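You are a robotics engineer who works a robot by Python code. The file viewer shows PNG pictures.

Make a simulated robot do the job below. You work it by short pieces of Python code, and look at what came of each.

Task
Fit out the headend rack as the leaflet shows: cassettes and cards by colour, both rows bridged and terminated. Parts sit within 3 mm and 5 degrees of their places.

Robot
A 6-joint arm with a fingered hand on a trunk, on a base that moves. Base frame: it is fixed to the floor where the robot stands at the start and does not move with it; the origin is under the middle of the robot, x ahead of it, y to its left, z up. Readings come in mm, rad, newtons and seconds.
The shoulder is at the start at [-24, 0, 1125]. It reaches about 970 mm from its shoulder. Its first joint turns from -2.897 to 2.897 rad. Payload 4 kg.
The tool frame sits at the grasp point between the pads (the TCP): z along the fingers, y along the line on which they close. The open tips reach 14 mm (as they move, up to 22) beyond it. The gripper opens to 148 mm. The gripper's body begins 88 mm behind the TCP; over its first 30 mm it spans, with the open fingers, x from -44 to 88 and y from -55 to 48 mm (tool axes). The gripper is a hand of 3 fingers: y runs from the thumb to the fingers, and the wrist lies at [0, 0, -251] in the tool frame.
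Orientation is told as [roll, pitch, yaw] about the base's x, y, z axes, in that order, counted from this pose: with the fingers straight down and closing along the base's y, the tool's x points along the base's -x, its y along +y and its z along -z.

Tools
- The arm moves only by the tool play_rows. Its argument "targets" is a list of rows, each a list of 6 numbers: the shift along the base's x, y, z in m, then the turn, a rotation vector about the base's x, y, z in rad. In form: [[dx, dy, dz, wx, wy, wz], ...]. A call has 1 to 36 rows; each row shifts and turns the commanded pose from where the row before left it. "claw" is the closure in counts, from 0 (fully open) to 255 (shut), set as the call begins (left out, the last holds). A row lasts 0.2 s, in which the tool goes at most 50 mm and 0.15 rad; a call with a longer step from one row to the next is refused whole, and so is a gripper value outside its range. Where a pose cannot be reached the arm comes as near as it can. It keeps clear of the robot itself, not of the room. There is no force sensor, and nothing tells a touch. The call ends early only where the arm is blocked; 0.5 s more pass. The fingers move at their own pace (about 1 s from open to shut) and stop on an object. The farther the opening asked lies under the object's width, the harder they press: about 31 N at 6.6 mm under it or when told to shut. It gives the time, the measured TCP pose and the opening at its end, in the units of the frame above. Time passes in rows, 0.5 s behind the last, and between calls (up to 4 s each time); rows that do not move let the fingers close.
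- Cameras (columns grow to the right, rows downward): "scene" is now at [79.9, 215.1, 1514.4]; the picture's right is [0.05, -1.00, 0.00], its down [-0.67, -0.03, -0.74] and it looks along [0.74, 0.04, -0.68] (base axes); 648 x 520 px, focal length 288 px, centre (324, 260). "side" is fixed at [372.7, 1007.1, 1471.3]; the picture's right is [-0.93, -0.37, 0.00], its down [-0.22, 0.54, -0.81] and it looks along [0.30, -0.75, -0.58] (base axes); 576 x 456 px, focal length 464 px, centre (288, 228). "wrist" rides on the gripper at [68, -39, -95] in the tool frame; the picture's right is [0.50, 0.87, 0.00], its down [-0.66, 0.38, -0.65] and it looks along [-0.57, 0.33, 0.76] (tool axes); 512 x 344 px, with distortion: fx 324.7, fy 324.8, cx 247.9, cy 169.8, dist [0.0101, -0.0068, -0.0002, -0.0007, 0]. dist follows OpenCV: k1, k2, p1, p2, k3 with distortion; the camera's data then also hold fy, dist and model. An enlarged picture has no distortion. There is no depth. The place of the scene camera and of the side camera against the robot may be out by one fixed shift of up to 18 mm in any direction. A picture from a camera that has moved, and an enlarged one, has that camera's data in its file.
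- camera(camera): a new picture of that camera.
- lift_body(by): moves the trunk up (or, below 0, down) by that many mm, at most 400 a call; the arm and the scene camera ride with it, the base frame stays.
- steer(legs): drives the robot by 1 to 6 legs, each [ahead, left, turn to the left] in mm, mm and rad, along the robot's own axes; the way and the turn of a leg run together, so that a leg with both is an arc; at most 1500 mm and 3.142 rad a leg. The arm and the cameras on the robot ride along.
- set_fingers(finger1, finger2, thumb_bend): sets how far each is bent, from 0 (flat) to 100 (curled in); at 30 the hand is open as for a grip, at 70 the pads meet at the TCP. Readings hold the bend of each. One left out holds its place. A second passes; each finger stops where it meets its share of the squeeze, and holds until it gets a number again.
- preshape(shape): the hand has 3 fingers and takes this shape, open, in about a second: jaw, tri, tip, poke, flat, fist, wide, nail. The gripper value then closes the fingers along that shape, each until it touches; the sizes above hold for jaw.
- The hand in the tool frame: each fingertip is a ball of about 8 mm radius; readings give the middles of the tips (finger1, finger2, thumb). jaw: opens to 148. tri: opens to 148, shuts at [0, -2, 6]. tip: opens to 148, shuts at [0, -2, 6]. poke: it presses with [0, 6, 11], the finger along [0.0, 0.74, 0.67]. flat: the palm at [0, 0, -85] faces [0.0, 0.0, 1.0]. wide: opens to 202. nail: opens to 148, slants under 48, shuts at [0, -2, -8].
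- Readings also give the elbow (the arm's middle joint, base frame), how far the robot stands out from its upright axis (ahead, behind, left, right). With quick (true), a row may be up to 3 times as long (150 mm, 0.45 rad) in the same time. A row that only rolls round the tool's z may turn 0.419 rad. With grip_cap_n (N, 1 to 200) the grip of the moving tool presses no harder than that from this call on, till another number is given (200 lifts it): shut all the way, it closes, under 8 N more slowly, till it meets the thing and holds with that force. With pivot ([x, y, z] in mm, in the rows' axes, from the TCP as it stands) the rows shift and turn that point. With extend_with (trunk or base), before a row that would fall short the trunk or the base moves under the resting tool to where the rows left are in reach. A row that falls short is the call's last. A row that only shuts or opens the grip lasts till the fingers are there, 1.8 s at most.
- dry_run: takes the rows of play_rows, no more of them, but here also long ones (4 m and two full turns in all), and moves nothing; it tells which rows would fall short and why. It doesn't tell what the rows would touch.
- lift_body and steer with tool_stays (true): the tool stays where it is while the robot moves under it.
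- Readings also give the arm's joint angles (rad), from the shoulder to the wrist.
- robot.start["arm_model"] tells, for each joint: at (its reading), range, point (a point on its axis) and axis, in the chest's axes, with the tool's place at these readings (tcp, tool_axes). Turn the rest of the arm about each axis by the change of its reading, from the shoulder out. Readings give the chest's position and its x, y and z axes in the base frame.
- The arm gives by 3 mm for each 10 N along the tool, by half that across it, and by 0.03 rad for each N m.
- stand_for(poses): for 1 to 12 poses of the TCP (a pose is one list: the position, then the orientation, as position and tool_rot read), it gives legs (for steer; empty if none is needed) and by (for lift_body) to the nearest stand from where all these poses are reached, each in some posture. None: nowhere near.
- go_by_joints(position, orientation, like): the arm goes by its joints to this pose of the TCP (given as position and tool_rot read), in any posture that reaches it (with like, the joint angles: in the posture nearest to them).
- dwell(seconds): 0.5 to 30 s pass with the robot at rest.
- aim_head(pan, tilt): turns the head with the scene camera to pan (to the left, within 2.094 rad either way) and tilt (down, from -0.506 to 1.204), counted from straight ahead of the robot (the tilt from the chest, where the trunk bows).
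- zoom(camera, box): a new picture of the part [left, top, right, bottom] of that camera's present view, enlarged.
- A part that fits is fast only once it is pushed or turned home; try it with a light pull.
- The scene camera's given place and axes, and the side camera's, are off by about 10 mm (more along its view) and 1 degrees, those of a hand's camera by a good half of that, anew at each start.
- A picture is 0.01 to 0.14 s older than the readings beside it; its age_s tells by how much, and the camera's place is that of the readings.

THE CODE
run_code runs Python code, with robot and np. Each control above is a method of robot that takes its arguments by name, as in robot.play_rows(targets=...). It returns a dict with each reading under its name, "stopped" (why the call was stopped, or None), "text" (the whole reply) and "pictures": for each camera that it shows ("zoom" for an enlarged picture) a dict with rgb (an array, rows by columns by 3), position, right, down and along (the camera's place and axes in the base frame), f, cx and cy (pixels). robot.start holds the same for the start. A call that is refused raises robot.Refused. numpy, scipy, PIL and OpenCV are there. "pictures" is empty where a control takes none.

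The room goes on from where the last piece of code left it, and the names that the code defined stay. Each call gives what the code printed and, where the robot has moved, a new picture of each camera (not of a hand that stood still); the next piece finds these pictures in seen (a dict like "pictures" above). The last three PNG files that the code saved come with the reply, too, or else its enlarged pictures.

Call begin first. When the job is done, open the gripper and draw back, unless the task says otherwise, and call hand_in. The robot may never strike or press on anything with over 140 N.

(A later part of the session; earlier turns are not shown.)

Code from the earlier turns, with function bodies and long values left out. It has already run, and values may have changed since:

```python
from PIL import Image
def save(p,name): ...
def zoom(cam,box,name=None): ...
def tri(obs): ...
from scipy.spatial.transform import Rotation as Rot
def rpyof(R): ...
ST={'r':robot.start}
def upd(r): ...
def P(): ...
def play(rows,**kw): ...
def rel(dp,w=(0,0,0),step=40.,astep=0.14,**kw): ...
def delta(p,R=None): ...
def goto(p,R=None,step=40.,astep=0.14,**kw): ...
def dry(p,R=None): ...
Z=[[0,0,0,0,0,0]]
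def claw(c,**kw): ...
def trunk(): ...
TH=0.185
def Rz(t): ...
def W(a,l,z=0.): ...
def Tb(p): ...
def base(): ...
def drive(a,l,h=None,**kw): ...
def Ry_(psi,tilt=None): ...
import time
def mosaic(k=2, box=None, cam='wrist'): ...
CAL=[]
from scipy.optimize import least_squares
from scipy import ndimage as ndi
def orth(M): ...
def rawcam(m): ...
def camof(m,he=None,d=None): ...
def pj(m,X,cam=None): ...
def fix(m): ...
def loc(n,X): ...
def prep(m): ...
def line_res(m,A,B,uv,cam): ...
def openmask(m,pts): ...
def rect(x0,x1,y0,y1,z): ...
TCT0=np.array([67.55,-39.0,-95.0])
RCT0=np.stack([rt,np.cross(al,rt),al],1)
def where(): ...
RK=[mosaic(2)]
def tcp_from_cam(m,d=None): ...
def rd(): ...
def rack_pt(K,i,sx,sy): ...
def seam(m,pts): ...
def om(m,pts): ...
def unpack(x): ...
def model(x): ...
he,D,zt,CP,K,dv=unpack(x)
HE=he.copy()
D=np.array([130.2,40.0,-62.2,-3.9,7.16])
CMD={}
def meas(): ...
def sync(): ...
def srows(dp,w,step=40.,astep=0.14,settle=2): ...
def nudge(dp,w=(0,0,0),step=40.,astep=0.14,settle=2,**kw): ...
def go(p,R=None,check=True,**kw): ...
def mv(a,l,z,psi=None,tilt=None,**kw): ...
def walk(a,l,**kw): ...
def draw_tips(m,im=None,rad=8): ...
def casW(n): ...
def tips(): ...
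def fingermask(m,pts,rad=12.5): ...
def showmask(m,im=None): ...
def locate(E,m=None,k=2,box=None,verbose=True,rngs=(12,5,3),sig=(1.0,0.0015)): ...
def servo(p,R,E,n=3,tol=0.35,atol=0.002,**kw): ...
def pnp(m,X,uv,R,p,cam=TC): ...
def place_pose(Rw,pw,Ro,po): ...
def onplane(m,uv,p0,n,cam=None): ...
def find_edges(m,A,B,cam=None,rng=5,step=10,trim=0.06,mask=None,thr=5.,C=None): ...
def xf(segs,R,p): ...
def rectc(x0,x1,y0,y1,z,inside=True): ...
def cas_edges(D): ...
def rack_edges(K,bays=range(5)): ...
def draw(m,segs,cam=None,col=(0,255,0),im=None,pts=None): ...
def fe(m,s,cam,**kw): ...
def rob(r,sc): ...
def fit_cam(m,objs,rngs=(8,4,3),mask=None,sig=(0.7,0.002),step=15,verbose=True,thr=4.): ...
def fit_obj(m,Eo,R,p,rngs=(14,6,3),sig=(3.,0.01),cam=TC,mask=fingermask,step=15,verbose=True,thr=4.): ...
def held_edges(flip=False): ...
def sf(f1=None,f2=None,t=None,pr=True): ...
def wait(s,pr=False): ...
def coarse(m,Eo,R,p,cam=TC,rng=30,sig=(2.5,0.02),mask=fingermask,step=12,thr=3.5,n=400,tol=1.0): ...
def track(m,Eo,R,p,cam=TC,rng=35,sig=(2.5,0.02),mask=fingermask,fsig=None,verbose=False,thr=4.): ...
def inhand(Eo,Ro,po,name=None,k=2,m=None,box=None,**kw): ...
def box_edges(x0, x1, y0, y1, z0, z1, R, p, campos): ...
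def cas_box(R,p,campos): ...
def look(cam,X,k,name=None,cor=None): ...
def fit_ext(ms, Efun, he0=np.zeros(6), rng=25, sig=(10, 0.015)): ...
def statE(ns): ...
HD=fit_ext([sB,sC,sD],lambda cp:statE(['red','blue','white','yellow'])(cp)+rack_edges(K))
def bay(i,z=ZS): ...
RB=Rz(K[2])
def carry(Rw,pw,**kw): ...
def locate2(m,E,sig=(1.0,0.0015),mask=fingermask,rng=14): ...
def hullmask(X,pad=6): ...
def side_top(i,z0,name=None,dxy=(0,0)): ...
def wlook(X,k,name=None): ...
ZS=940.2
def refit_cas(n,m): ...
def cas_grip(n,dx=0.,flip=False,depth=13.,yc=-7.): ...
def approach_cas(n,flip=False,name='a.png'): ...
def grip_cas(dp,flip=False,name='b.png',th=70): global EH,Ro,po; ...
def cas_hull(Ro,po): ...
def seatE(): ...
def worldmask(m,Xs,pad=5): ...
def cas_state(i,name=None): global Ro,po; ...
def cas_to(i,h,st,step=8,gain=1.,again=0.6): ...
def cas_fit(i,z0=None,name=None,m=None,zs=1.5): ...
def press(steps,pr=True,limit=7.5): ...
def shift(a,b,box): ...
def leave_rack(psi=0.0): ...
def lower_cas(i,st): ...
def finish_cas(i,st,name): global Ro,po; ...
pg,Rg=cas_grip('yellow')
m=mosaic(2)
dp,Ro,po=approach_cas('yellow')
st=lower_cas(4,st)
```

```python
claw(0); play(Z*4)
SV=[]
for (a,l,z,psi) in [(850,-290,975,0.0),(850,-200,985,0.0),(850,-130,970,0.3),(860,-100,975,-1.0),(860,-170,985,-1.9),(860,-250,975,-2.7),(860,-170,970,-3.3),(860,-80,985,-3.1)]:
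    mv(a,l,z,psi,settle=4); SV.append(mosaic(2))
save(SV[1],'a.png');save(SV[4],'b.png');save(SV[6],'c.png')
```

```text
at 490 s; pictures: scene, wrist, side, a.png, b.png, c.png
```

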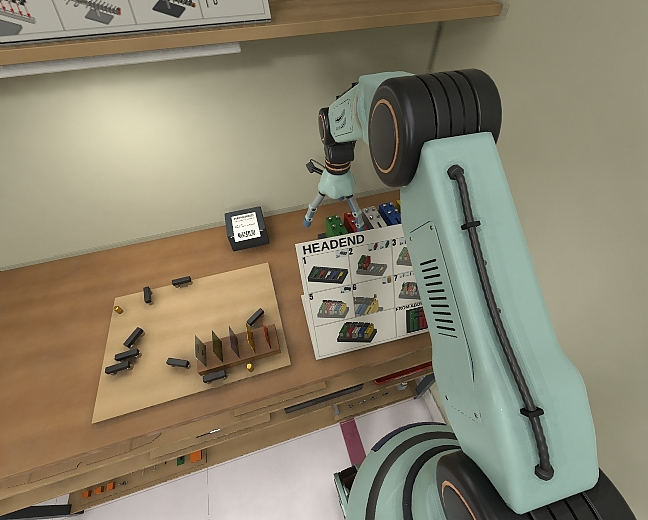

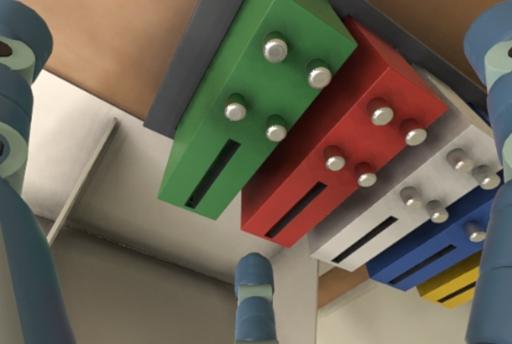

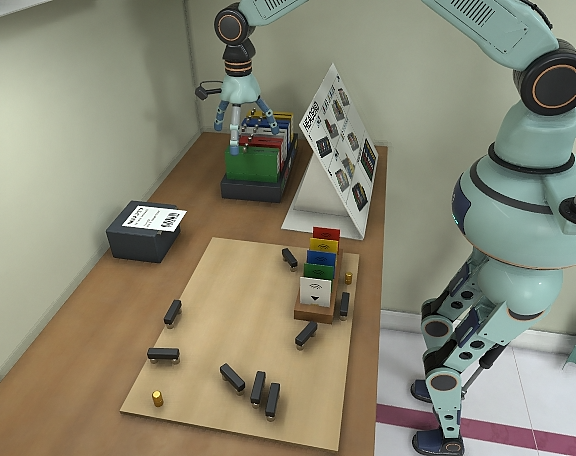

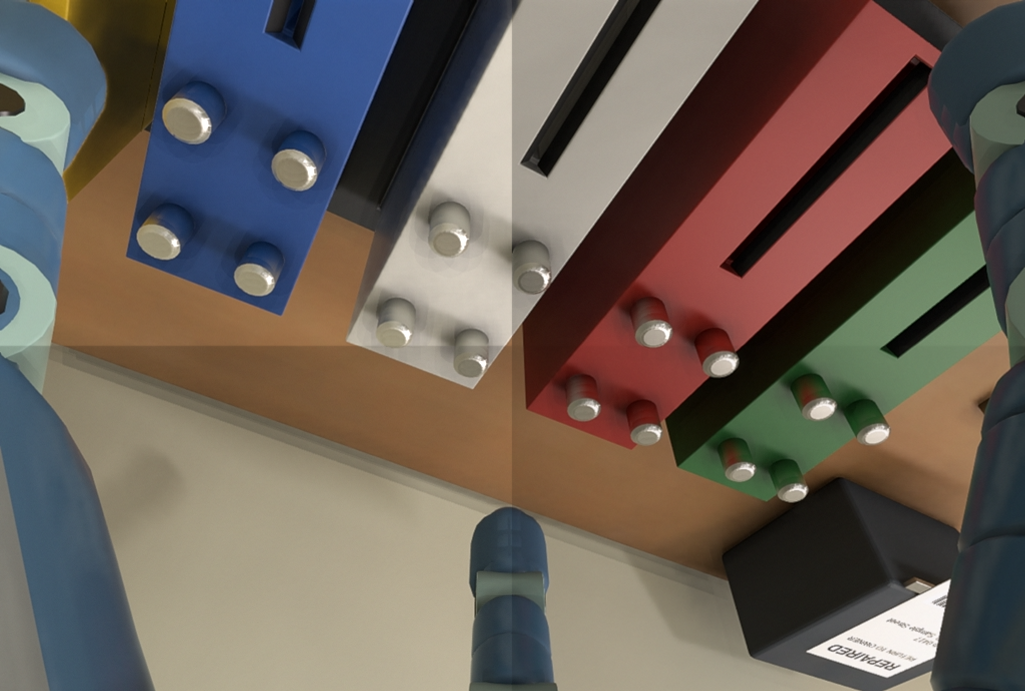

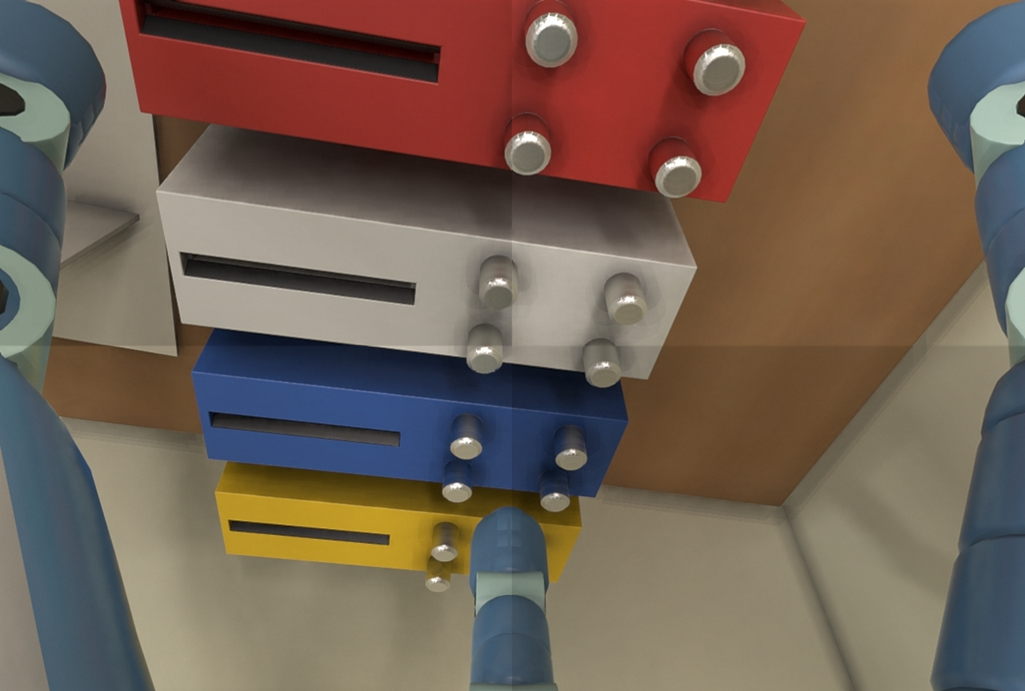

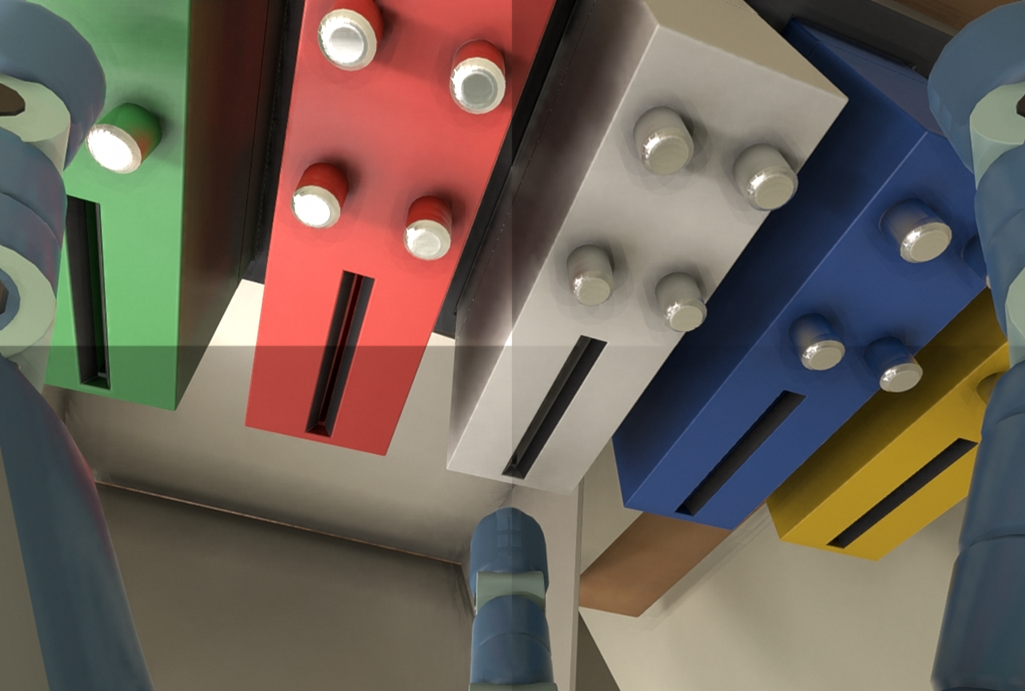

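```python
def circ(cx,cy,z,r,n=12,a0=0,a1=2*np.pi):
    a=np.linspace(a0,a1,n+1); rr=r/np.cos((a[1]-a[0])/2)**(2/3); p=np.c_[cx+rr*np.cos(a),cy+rr*np.sin(a),np.full(n+1,z)]
    return [(p[i],p[i+1]) for i in range(n)]
def unpack(x): return x[:6],x[6:11],x[11],x[12:27].reshape(5,3),x[27:36],x[36:41],x[41:].reshape(-1,6)
def model(x):
    he,D,zs,off,K,PN,dv=unpack(x);E=[];R=Rz(K[2])
    for i in range(5):
        c=np.r_[K[:2],zs]+R@[off[i,0],(2-i)*K[8]+off[i,1],off[i,2]]
        e=cas_edges(D)
        for px in PN[:2]:
            for sy in (-1,1): e+=circ(px,sy*PN[2],PN[3],PN[4],8)
        E+=xf(e,R,c)
    return E+rack_edges(K)
V=SV+RK+CAL[:0]
x=np.r_[HE,D,ZS,np.zeros(15),K,[16.2,48.2,11,9,3.1],np.zeros(6*len(V))]
for v,m in enumerate(SV):
    locate2(m,seatE(),mask=om,sig=(1.2,0.0015)); x[41+6*v:47+6*v]=m['d']
for v,m in enumerate(RK):
    locate2(m,rack_edges(K),mask=om); x[41+6*(v+len(SV)):47+6*(v+len(SV))]=m['d']
t0=time.time();HE0=HE.copy()
for it,rng in enumerate([4,2.5,2.5]):
    he,D_,zs,off,K_,PN,dv=unpack(x);obs=[];E=model(x)
    for v,m in enumerate(V):
        cam=camof(m,he,dv[v])
        for k,s in enumerate(E):
            if (k>=200)!=(v>=len(SV)): continue
            uv=fe(m,s,cam,rng=rng,step=20,mask=om,thr=4)
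            if k<200 and k%40>=8: uv=uv[1:2]
            if len(uv): obs.append((v,k,uv))
    vi=np.concatenate([[v]*len(uv) for v,k,uv in obs]);ki=np.concatenate([[k]*len(uv) for v,k,uv in obs]);UV=np.concatenate([o[2] for o in obs])
    nrm=np.stack([(UV[:,0]-np.array([m['cx'] for m in V])[vi]),(UV[:,1]-np.array([m['cy'] for m in V])[vi]),np.array([m['f'] for m in V])[vi]],1)
    def res(x):
        he,D,zs,off,K,PN,dv=unpack(x);E=np.array([s[:2] for s in model(x)]);C=[camof(m,he,dv[v]) for v,m in enumerate(V)]
        Rc=np.array([c[0] for c in C])[vi];pc=np.array([c[1] for c in C])[vi]
        n=np.einsum('nij,ni->nj',Rc,np.cross(E[ki,0]-pc,E[ki,1]-pc))
        r=(n*nrm).sum(1)/np.hypot(n[:,0],n[:,1])
        return np.r_[rob(r,0.6),(dv[:,:3]/0.7).ravel(),(dv[:,3:]/0.0013).ravel(),(off/0.5).ravel(),(he-HE0)[:3]/0.4,(he-HE0)[3:]/0.001,(K[8]-58)/0.005]
    s=least_squares(res,x,x_scale='jac',max_nfev=6);x=s.x
    print(it,len(UV),np.median(abs(s.fun[:len(UV)])),time.time()-t0)
he,D_,zs,off,K_,PN,dv=unpack(x);print(he,HE0,'\n',D_,zs,'\n',off,'\n',K_,K,'\n',PN);print(np.c_[dv[:,:3],dv[:,3:]*1000].round(1))
Image.fromarray(draw(SV[4],model(x)[:200],camof(SV[4],he,dv[4]))).save('a.png')
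```

```text
0 3777 0.262072936440519 9.24591612815857
1 3740 0.2521112947337104 18.99083113670349
2 3758 0.25250081065142865 28.606001377105713
[-3.975  0.187  2.593 -0.001  0.003 -0.004] [-4.005  0.066  2.496 -0.001  0.004 -0.004] 
 [129.812  39.891 -62.021  -3.911   7.21 ] 940.3490670075215 
 [[-0.064  0.125  0.112]
 [ 0.022  0.027 -0.032]
 [ 0.07  -0.039  0.004]
 [ 0.112 -0.007 -0.039]
 [ 0.147  0.039 -0.048]] 
 [865.855 -40.208   0.22  865.7   151.945 319.962 131.768  41.49   58.   ] [865.744 -40.254   0.221 865.714 151.936 319.95  131.747  41.492  57.991] 
 [15.972 47.842 11.104  8.737  3.376]
[[ 1.2 -0.2 -0.8  0.1 -0.7  0.1]
 [-0.5  0.2  0.5  0.4 -0.5 -0.2]
 [-0.4 -0.5  0.6  1.5  0.5 -0.2]
 [-0.   0.6 -0.8  0.7  1.  -0.1]
 [ 0.9 -0.3  0.7  1.1 -0.9  0.9]
 [-0.4 -0.7 -0.6 -0.1  0.6  0. ]
 [-1.1  0.5  0.1  1.9  0.9  1. ]
 [-0.2 -0.   0.2  2.4  0.9 -0.7]
 [-0.8 -0.3 -1.1 -0.5  1.1  0.7]
 [ 0.2  0.3 -0.5  0.6  0.4 -0.4]
 [-0.1 -0.1 -1.  -0.1  0.2  1.1]
 [ 0.4 -0.3  0.5  0.1 -0.1 -0.3]
 [ 0.2  0.1  0.3 -0.8 -0.1  0. ]
 [ 0.2  0.3 -0.1 -0.1 -0.3 -0.6]
 [-0.1 -0.3  0.  -0.1  0.  -0.9]
 [ 0.5  0.7  1.8 -1.4  0.6 -0.6]]
at 490 s; pictures: a.png
```

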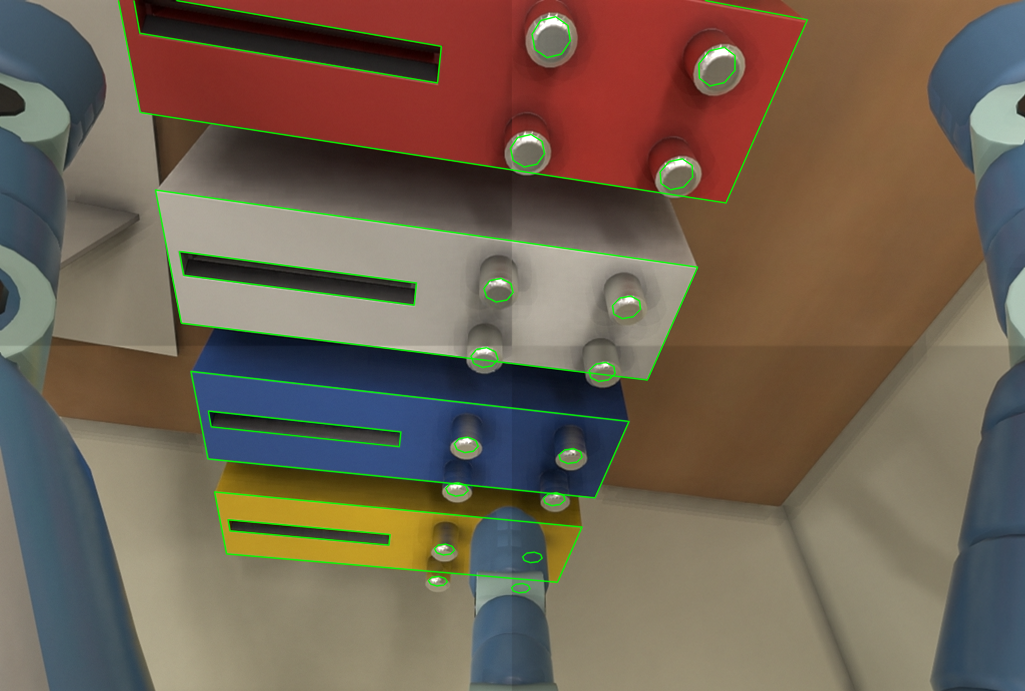

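```python
HE=he.copy(); TCT=TCT0+RCT0@HE[:3]; RCT=RCT0@Rot.from_rotvec(HE[3:]).as_matrix(); TC=(RCT,TCT)
D=np.array([129.9,39.95,-62.0,-3.93,7.2]); ZS=940.35; K=K_.copy(); RB=Rz(K[2])
mv(850,60,1010,-2.2); mv(770,250,1030,-1.2); mv(650,420,1100,-0.5)
r=upd(robot.aim_head(pan=-0.5,tilt=0.75))
s=robot.camera(camera='scene')['pictures']['scene']; save(s,'a.png')
```

```text
at 498 s; pictures: scene, wrist, side, a.png
```

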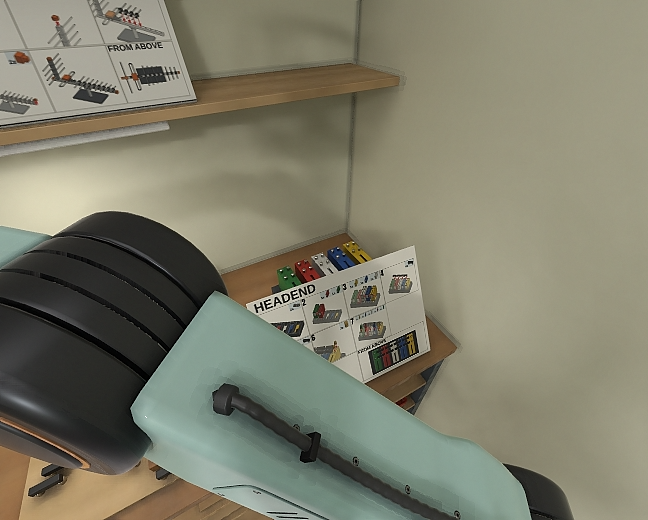

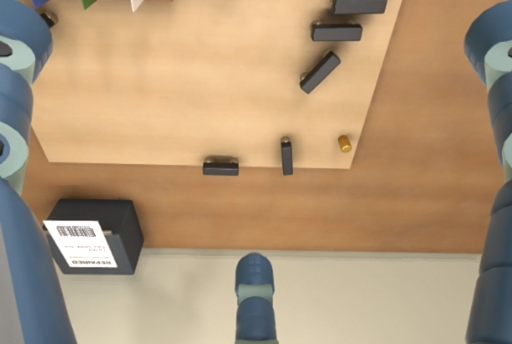

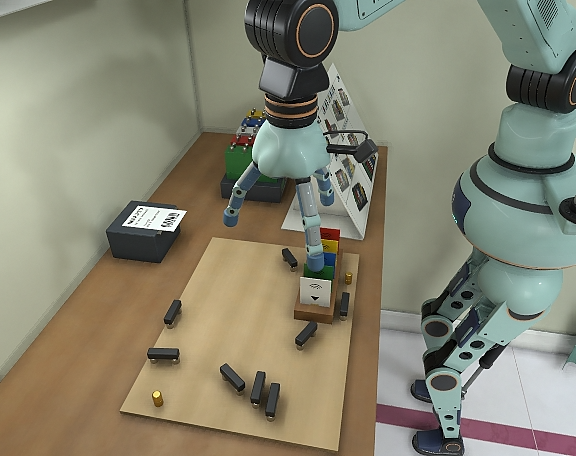

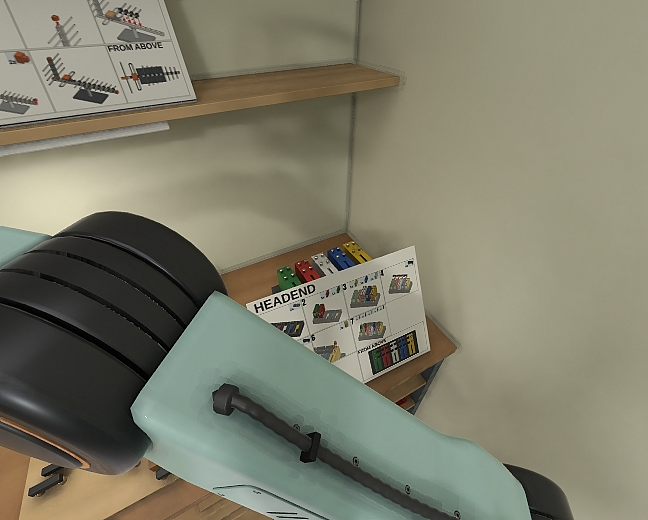

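```python
mv(600,300,1150,-0.52); mv(490,-130,1150,-0.52,settle=3); where()
m=mosaic(4,[90,40,420,300]); 
im=Image.fromarray(m['rgb'][::-1,::-1]); im.save('a.png'); print(im.size)
```

```text
T [ 490.7 -132.3 1149.2] rpy [ 0.003 -0.001 -0.523] w 147.8 q [0.328, -0.283, 0.0, 2.327, 0.03, 1.033, -1.386] t 503.5
(1320, 1043)
at 504 s; pictures: scene, wrist, side, a.png
```

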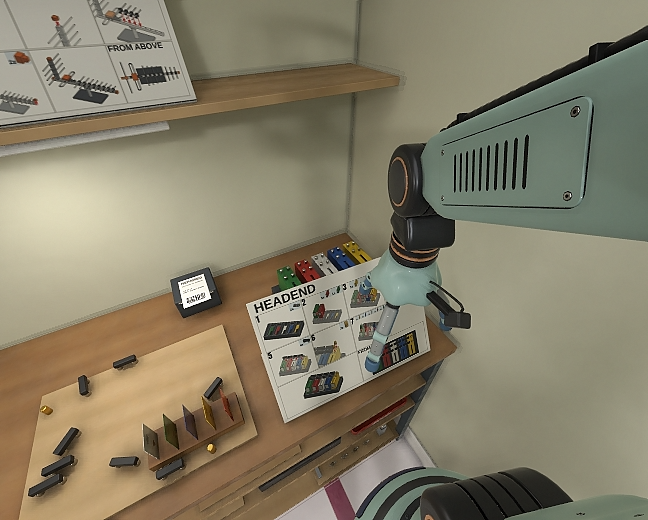

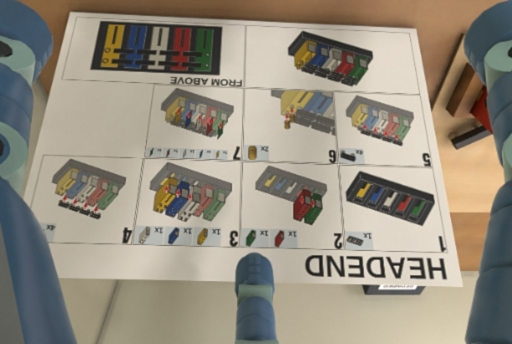

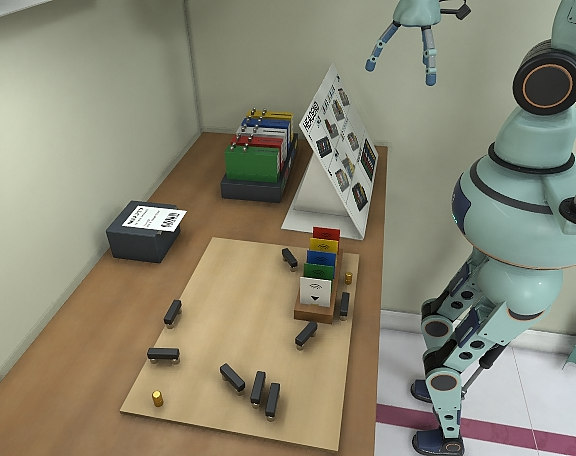

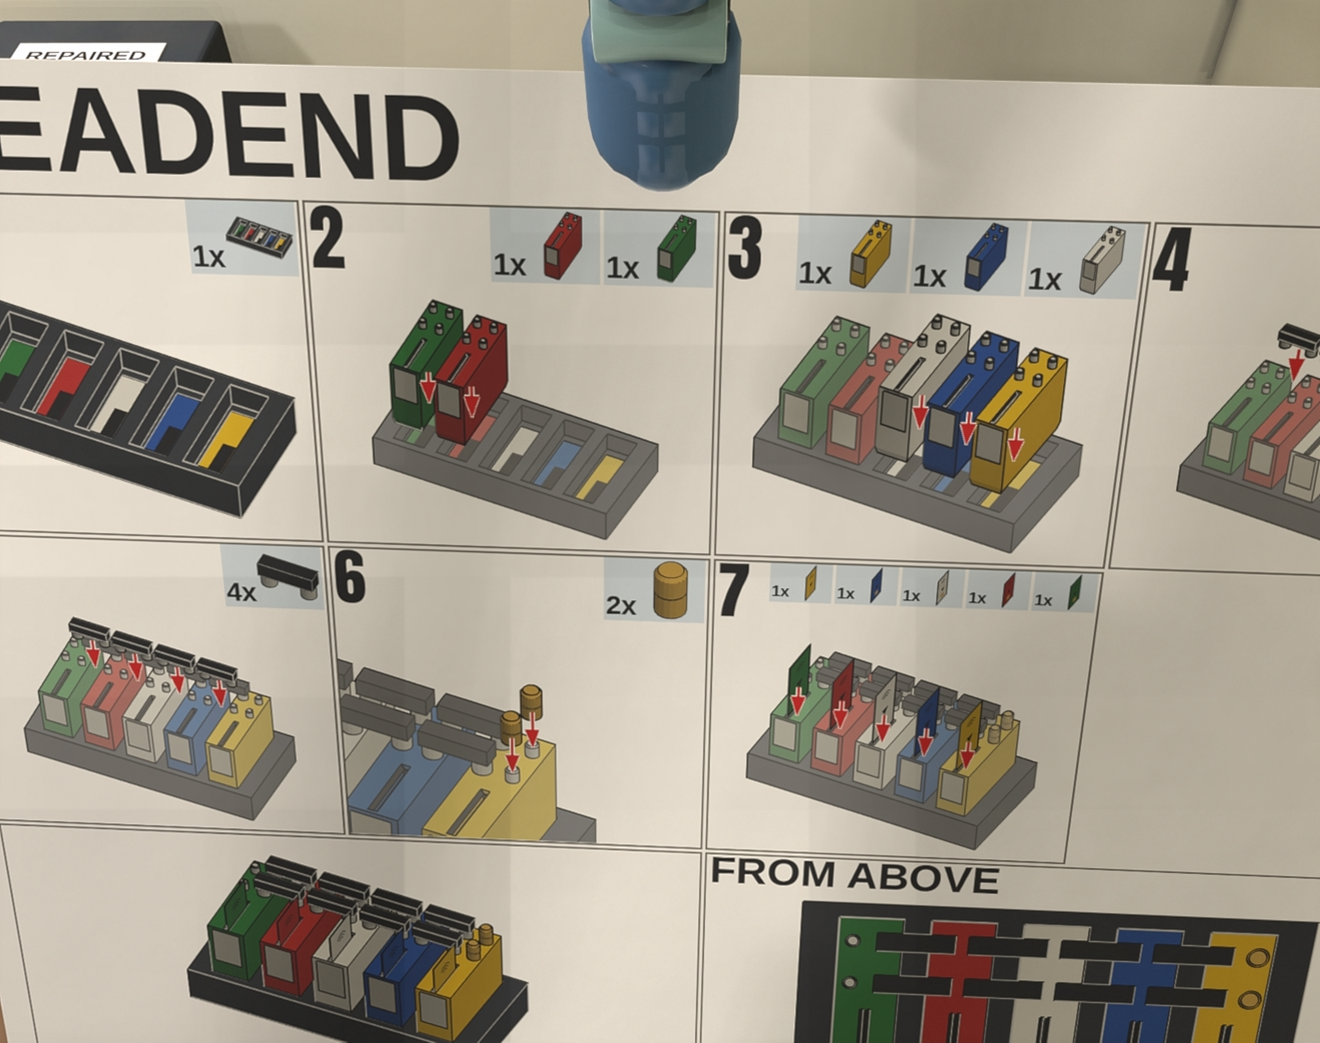

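```python
def zf(box,name):
    z=zoom('wrist',box); Image.fromarray(z['rgb'][::-1,::-1]).resize((1024,692),Image.LANCZOS).save(name)
zf([45,155,140,225],'a.png'); zf([145,88,245,165],'b.png'); zf([280,22,380,88],'c.png')
```

```text
at 504 s; pictures: a.png, b.png, c.png
```

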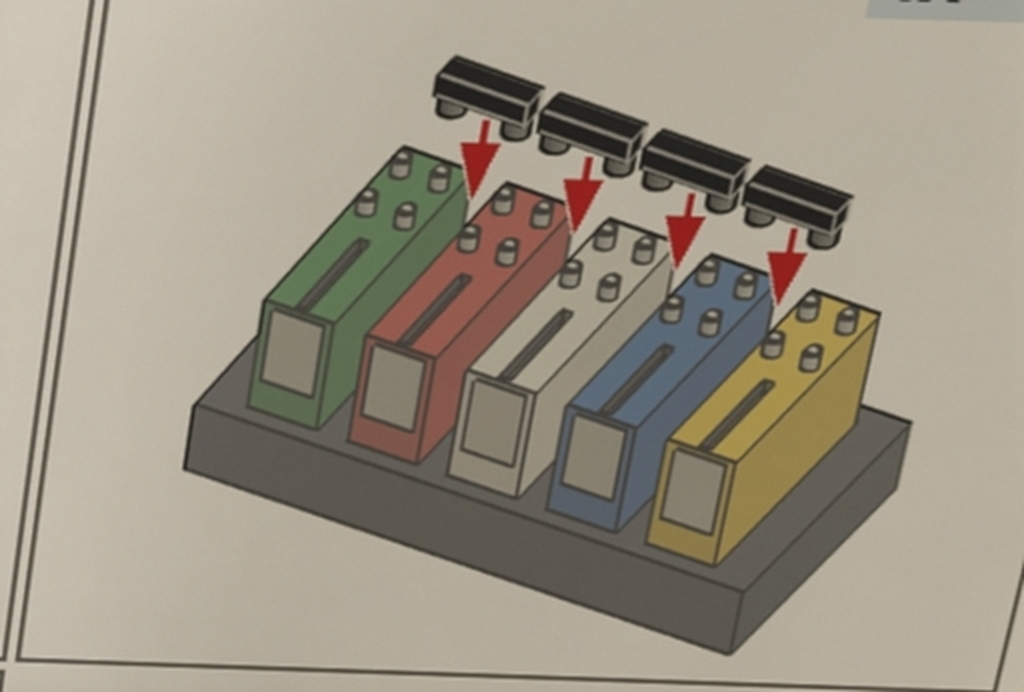

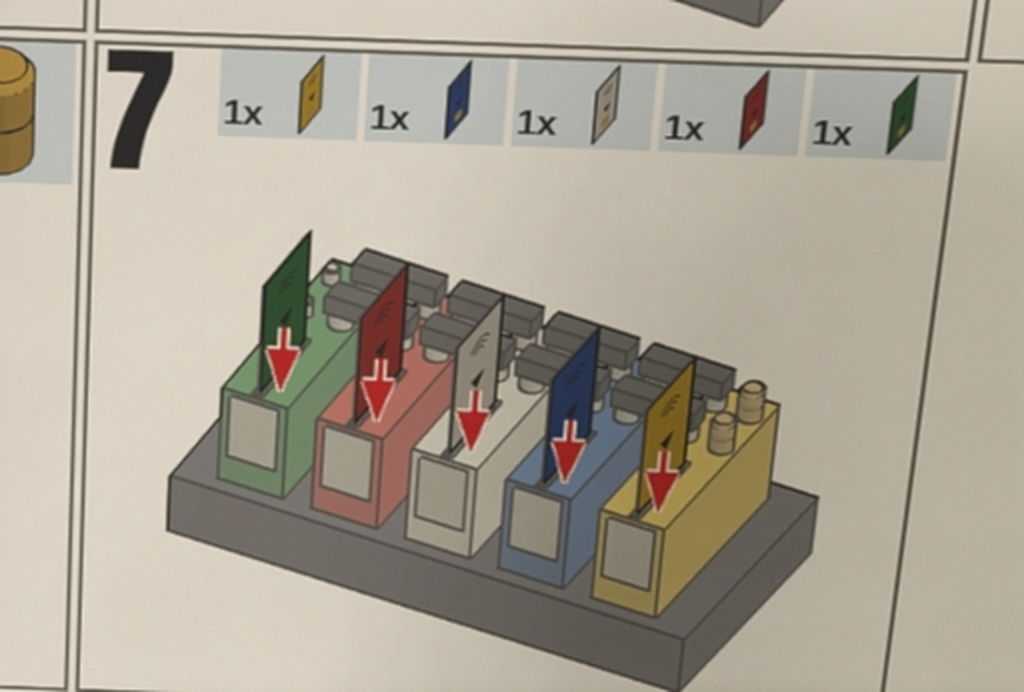

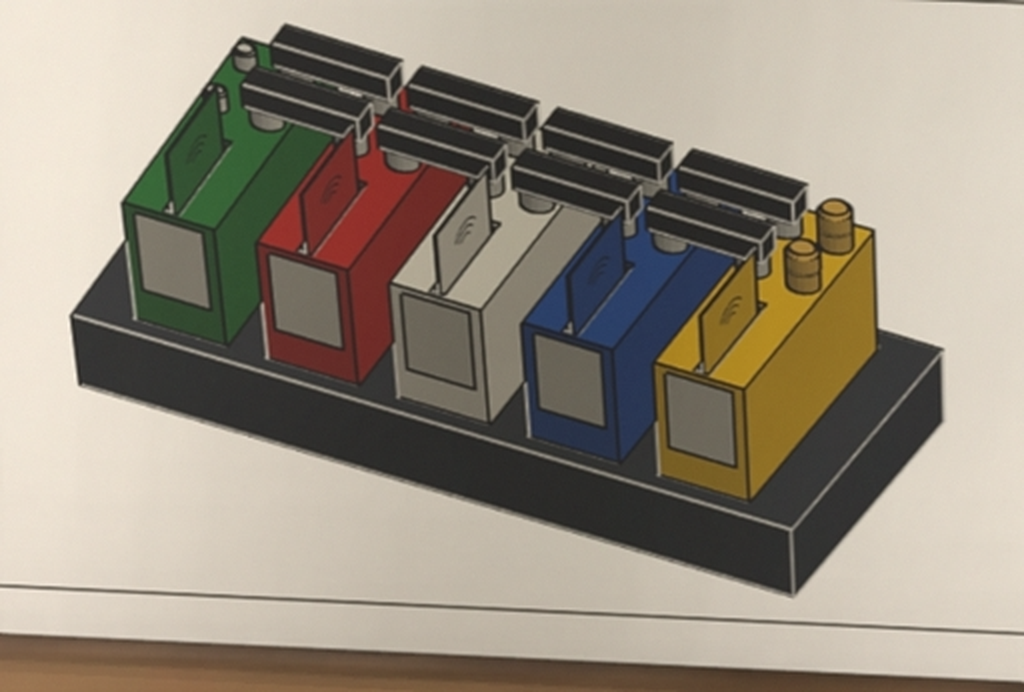

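```python
mv(600,200,1150,-0.52)
walk(225,250)
TV=[]
for (a,l,z,psi) in [(640,500,990,-0.52),(700,480,930,-0.52),(810,450,930,-0.52),(800,480,930,-2.6),(700,470,930,-3.4),(660,420,950,-2.0),(620,300,1000,-3.5),(700,230,1000,-2.0),(680,200,1000,0.9),(570,260,1000,0.3)]:
    if abs(psi-rpyof(Rz(-TH)@CMD['R'])[2])>2.8 and len(TV) and False: pass
    cur=ST.get('psi',-0.52)
    if abs(psi-cur)>2.5: mv(a,l,z,(psi+cur)/2)
    mv(a,l,z,psi,settle=4); ST['psi']=psi; TV.append(mosaic(2))
save(TV[1],'a.png');save(TV[4],'b.png');save(TV[8],'c.png')
```

```text
base [224.927 238.597] 0.185 t 509.7
at 543 s; pictures: scene, wrist, side, a.png, b.png, c.png
```

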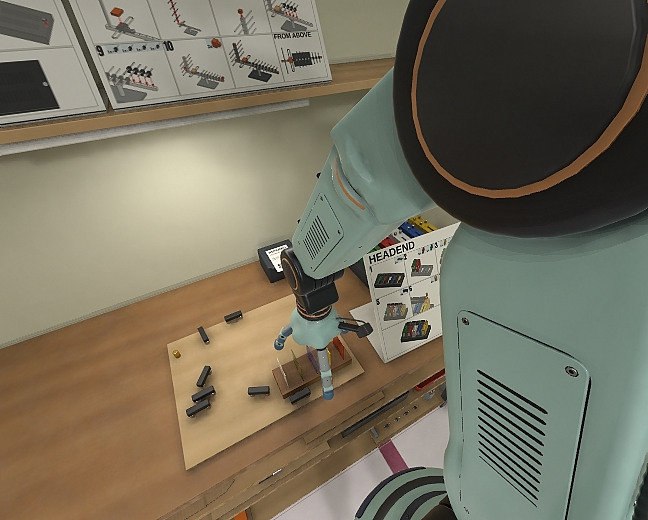

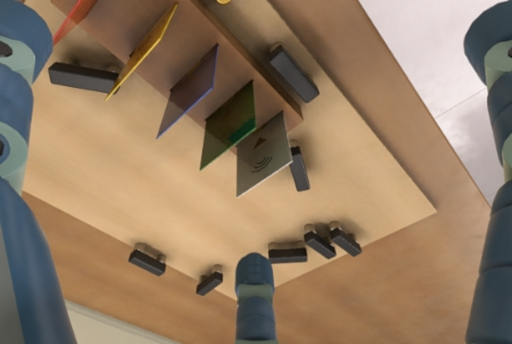

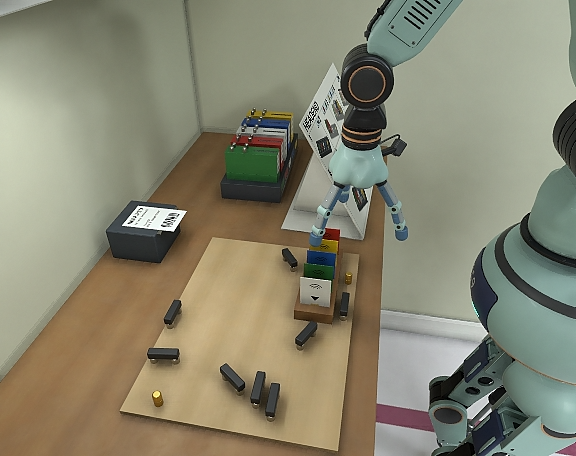

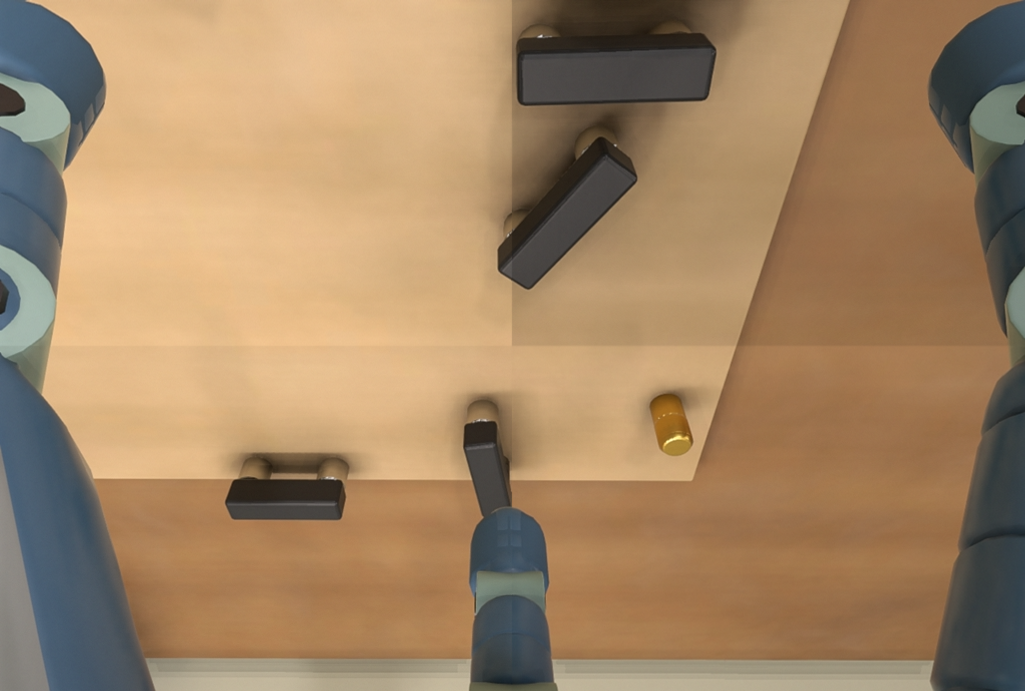

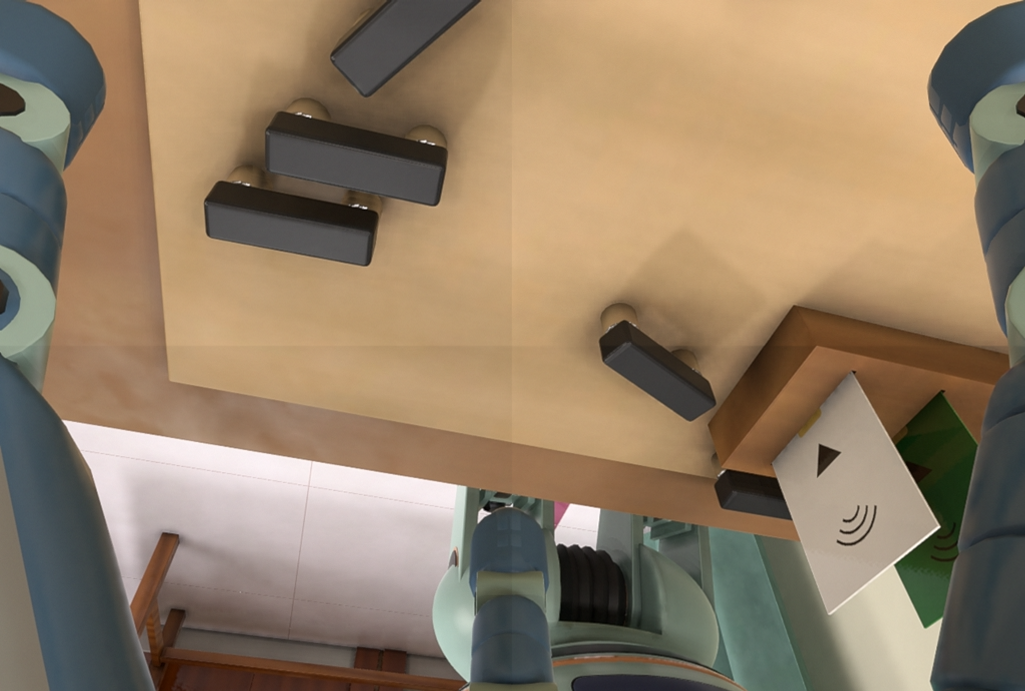

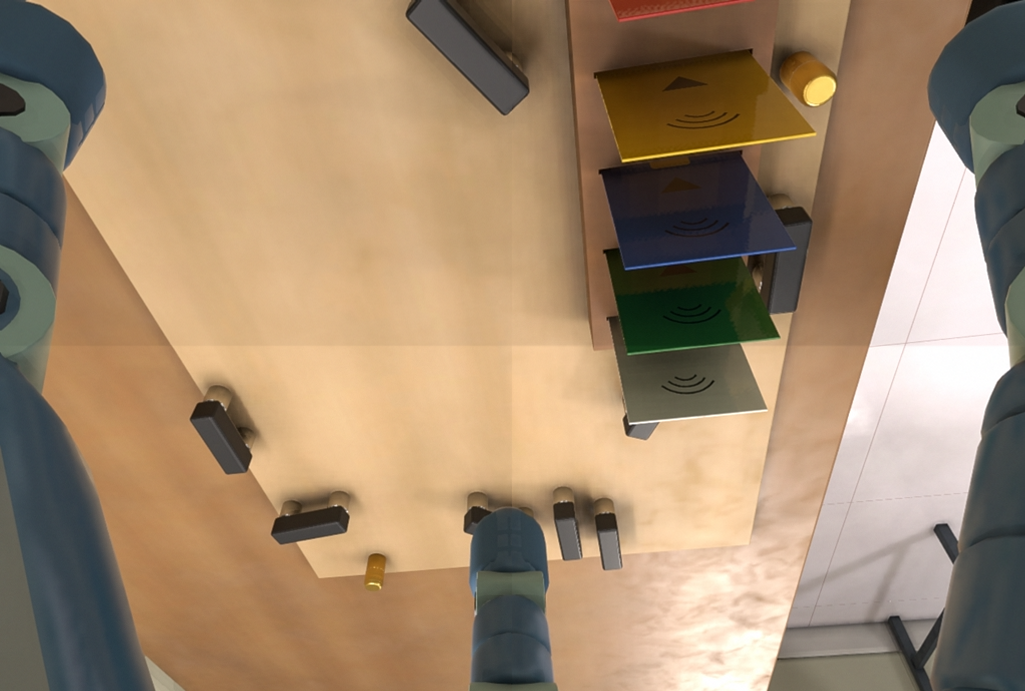

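```python
def hp(m,uv,z): return onplane(m,uv,np.array([0,0,z]),np.array([0,0,1.]),camof(m,None,m.get('d')))
ZB=849.
init={'mid':(1,(520,78),(712,74)),'diag':(1,(516,277),(624,167)),'c':(8,(278,538),(347,524)),'d':(1,(229,512),(343,512)),'near':(4,(208,218),(373,246)),'e':(4,(618,358),(706,412)),'f':(8,(795,225),(783,311)),'g':(8,(420,4),(518,102))}
BR={}
for n,(v,u1,u2) in init.items():
    A,B=hp(TV[v],u1,ZB),hp(TV[v],u2,ZB); c=(A+B)/2; d=B-A; BR[n]=np.r_[c[:2],np.arctan2(d[1],d[0])]; print(n,Tb(c).round(1),round(BR[n][2]-TH,2),np.linalg.norm(d).round(1))
def rbox_sil(dim,R,p,campos,top=False):
    # silhouette of a rounded box; origin at the middle of its top face
    L,Wd,H,rho=dim; lo=np.array([-L/2+rho,-Wd/2+rho,-H+rho]);hi=np.array([L/2-rho,Wd/2-rho,-rho]);c=R.T@(campos-p);out=[]
    for k in range(3):
        i,j=[q for q in range(3) if q!=k]
        for si in (0,1):
            for sj in (0,1):
                A=np.zeros(3);A[i]=(hi if si else lo)[i];A[j]=(hi if sj else lo)[j];B=A.copy();A[k]=lo[k];B[k]=hi[k]
                v=np.array([(c[i]-A[i])*(1 if si else -1),(c[j]-A[j])*(1 if sj else -1)]);ok=False
                if (v[0]>rho)!=(v[1]>rho):
                    n2=np.array([-v[1],v[0]]) if v[0]>rho else np.array([v[1],-v[0]]); n2/=np.linalg.norm(n2); ok=True
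                if ok:
                    n=np.zeros(3);n[i]=n2[0]*(1 if si else -1);n[j]=n2[1]*(1 if sj else -1)
                    out.append((A+rho*n,B+rho*n,(A+B)/2))
    return out
BD=np.array([53,14,12,1.5])
def brW(n,cam,BD_=None,z=None,b=None):
    b=BR[n] if b is None else b; R=Rz(b[2]);p=np.r_[b[:2],ZB if z is None else z]
    return xf(rbox_sil(BD if BD_ is None else BD_,R,p,cam[1]),R,p)
ims=[]
for v in (1,4,5,8):
    m=TV[v];cam=camof(m); ims.append(draw(m,sum([brW(n,cam) for n in BR],[])))
Image.fromarray(np.vstack([np.hstack(ims[:2]),np.hstack(ims[2:])])).save('a.png')
```

```text
mid [682.6 508.1 849. ] 1.6 49.5
diag [727.  498.9 849. ] 2.48 48.3
c [849.8 479.8 849. ] -2.96 51.7
d [876.1 383.8 849. ] 1.58 51.5
near [654.3 523.9 849. ] -1.51 50.0
e [623.1 384.6 849. ] -1.95 47.3
f [567. 310. 849.] 1.6 47.7
g [693.  196.9 849. ] 2.22 48.1
at 543 s; pictures: none, as the robot has not moved
```

```python
bn=list(BR)
def unpack(x): return x[:4],x[4],x[5:29].reshape(8,3),x[29:].reshape(-1,6)
x=np.r_[BD,ZB,np.concatenate([BR[n] for n in bn]),np.zeros(6*len(TV))]
def darkside(m,uv,s,cam):
    # keep points that are dark inside and clearly lighter outside
    if not len(uv): return uv
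    a,b=pj(m,np.array(s[:2]),cam);d=(b-a)/np.linalg.norm(b-a);n=np.array([-d[1],d[0]])
    if (pj(m,s[2],cam)[0]-a)@n>0: n=-n
    g=prep(m).mean(2); f=lambda q: ndi.map_coordinates(g,[q[:,1],q[:,0]],order=1,mode='nearest')
    i,o=f(uv-3*n),f(uv+3*n); return uv[(i<95)&(o>i+25)]
for it,rng in enumerate([10,6,4,3]):
    bd,zb,bp,dv=unpack(x);obs=[]
    for v,m in enumerate(TV):
        cam=camof(m,None,dv[v])
        for j,n in enumerate(bn):
            for k,s in enumerate(brW(n,camof(m),bd,zb,BR[n]*0+bp[j])):
                uv=darkside(m,find_edges(m,s[0],s[1],cam,rng=rng,step=12,mask=om,thr=8),s,cam)
                if len(uv): obs.append((v,j,s,uv))
    bp0=bp.copy();bd0=bd.copy();zb0=zb
    def sil_same(bd,zb,b,b0,m,s):
        pass
    keys=sorted({(o[0],o[1]) for o in obs})
    idx=[]
    for v,j,s,uv in obs:
        E=brW(bn[j],camof(TV[v]),bd,zb,bp[j]); idx.append(int(np.argmin([np.linalg.norm(e[0]-s[0])+np.linalg.norm(e[1]-s[1]) for e in E])))
    cl={(v,j):Rz(bp[j][2]).T@(camof(TV[v])[1]-np.r_[bp[j][:2],zb]) for v,j in keys}
    def res(x):
        bd,zb,bp,dv=unpack(x);C=[camof(m,None,dv[v]) for v,m in enumerate(TV)];E={}
        for v,j in keys:
            e=rbox_sil(bd,np.eye(3),np.zeros(3),cl[(v,j)]); e0=rbox_sil(bd0,np.eye(3),np.zeros(3),cl[(v,j)])
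            E[(v,j)]=xf(e if len(e)==len(e0) else e0,Rz(bp[j][2]),np.r_[bp[j][:2],zb])
        r=np.concatenate([line_res(TV[v],E[(v,j)][k][0],E[(v,j)][k][1],uv,C[v]) for (v,j,s,uv),k in zip(obs,idx)])
        return np.r_[rob(r,max(0.6,rng/5)),(dv[:,:3]/0.6).ravel(),(dv[:,3:]/0.0013).ravel(),(bd[3]-1.5)/1]
    s_=least_squares(res,x,x_scale='jac',max_nfev=5);x=s_.x;print(it,len(s_.fun),np.median(abs(s_.fun)),x[:5])
BD,ZB,bp,dvT=unpack(x)
for j,n in enumerate(bn): BR[n]=bp[j].copy(); print(n,Tb(np.r_[bp[j][:2],ZB]).round(1),round(bp[j][2]-TH,3))
for v,m in enumerate(TV): m['d']=dvT[v]
for v,nm in ((1,'a.png'),(4,'b.png'),(8,'c.png')):
    m=TV[v];cam=camof(m,None,m['d']); Image.fromarray(draw(m,sum([brW(n,cam) for n in BR],[]),cam)).save(nm)
```

```text
0 878 0.22952537703860726 [ 49.717  13.716  13.911   1.976 853.777]
1 1003 0.11210631141967341 [ 49.68   13.657  13.871   1.874 853.863]
2 994 0.10615716014707538 [ 49.711  13.679  13.883   1.913 853.852]
3 993 0.10237162191512546 [ 49.721  13.686  13.89    1.927 853.852]
mid [682.3 507.3 853.9] 1.605
diag [726.2 497.6 853.9] 2.496
c [850.2 475.2 853.9] -2.988
d [871.4 384.4 853.9] 1.568
near [655.8 523.8 853.9] -1.529
e [627.  388.6 853.9] -2.009
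f [569.4 306.5 853.9] 1.575
g [693.7 195.5 853.9] 2.198
at 543 s; pictures: a.png, b.png, c.png
```

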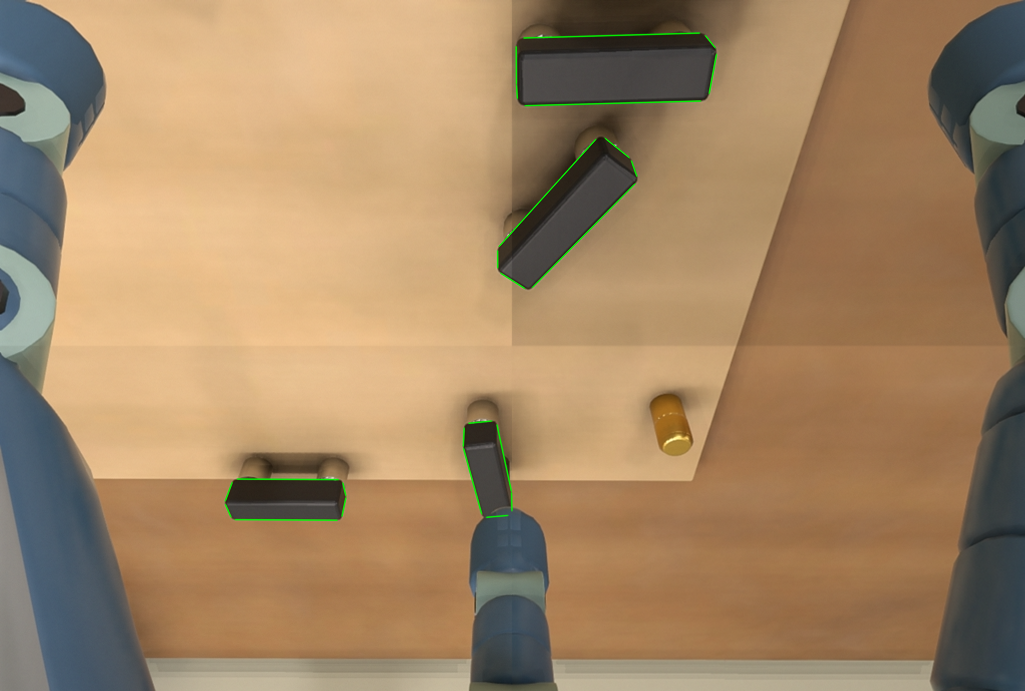

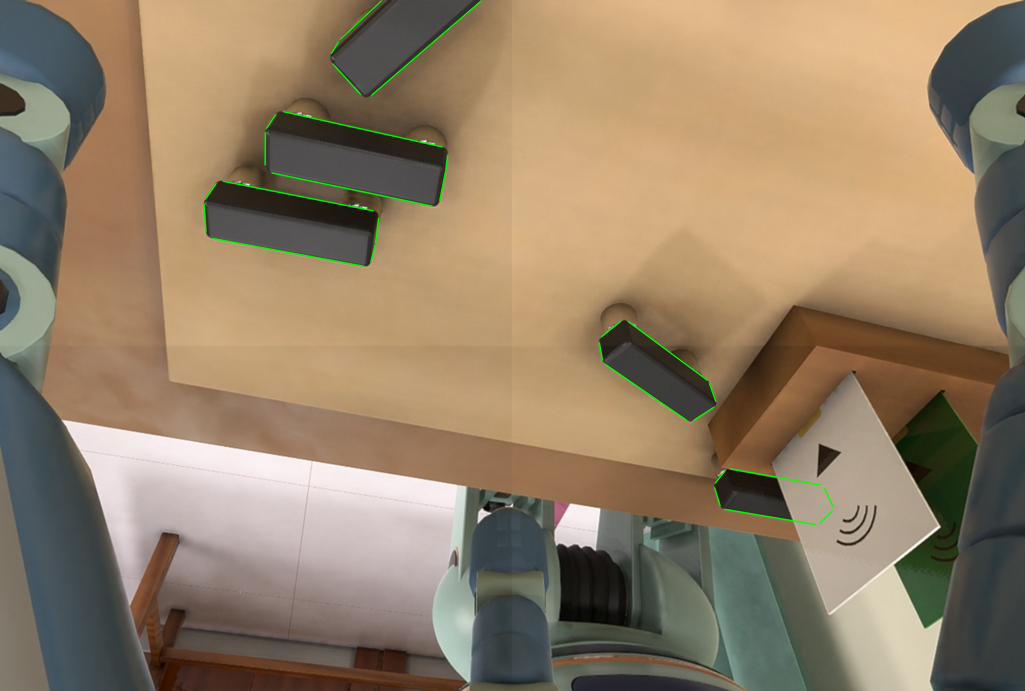

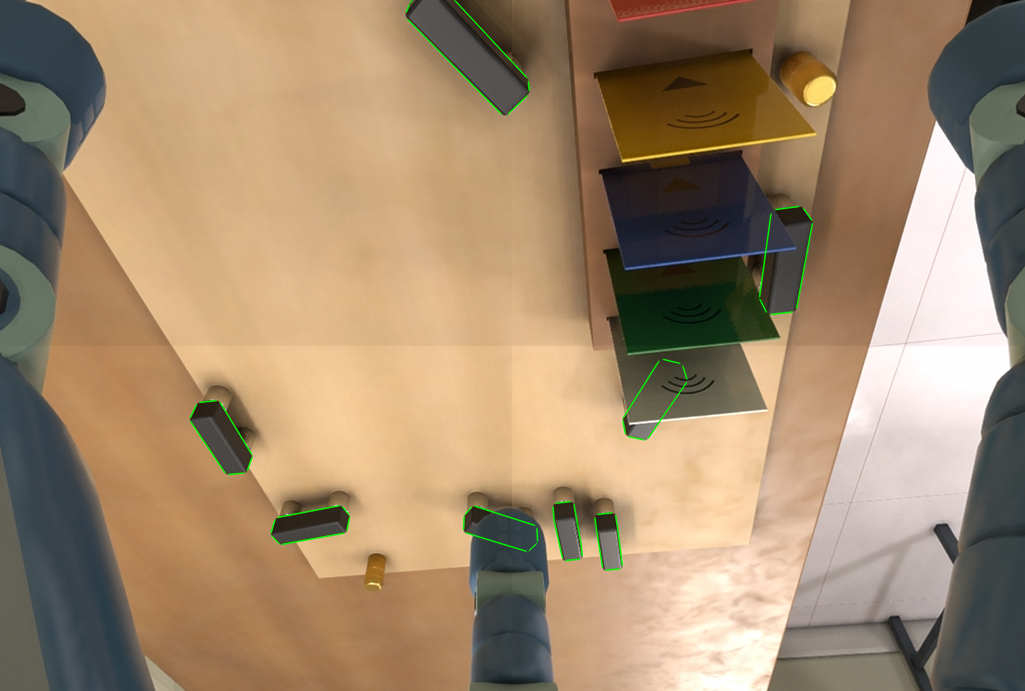

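```python
def fx(m):
    Rc,pc=camof(m,None,m.get('d')); o=dict(m); o['position']=pc;o['right'],o['down'],o['along']=Rc.T; return o
def tr(*obs):
    X,e=tri([(fx(TV[v]),uv) for v,uv in obs]); return Tb(X).round(1),e
print('tray corner',tr((1,(693,481)),(8,(318,578))), tr((4,(170,381)),(8,(751,545))))
print('term1 top',tr((1,(677,442)),(8,(374,585))))
print('white card',tr((4,(940,528)),(8,(628,423))),tr((4,(829,614)),(8,(767,409))),'base',tr((4,(854,372)),(8,(610,319))))
print('holder corner',tr((4,(816,346)),(8,(595,349))))
mv(620,330,1010,0.3)
ims=[];FJ={}
for c in [120,170,190,205,220,245]:
    claw(c); play(Z*5); z=mosaic(1.0001); FJ[c]=z; ims.append(z['rgb'][:344])
Image.fromarray(np.vstack([np.hstack(ims[:2]),np.hstack(ims[2:4]),np.hstack(ims[4:])])).save('a.png')
save(TV[6],'b.png'); save(TV[9],'c.png')
```

```text
tray corner (array([882.2, 574.2, 827.7]), [0.02, 0.02]) (array([551.6, 572.9, 827.8]), [0.84, 0.84])
term1 top (array([827.1, 551.2, 850.2]), [0.05, 0.05])
white card (array([649.6, 325.3, 916.8]), [0.22, 0.22]) (array([595.4, 325.4, 916.3]), [0.06, 0.06]) base (array([649.3, 323.3, 852.2]), [0.73, 0.73])
holder corner (array([656.6, 342.8, 851.1]), [0.12, 0.12])
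at 559 s; pictures: scene, wrist, side, a.png, b.png, c.png
```

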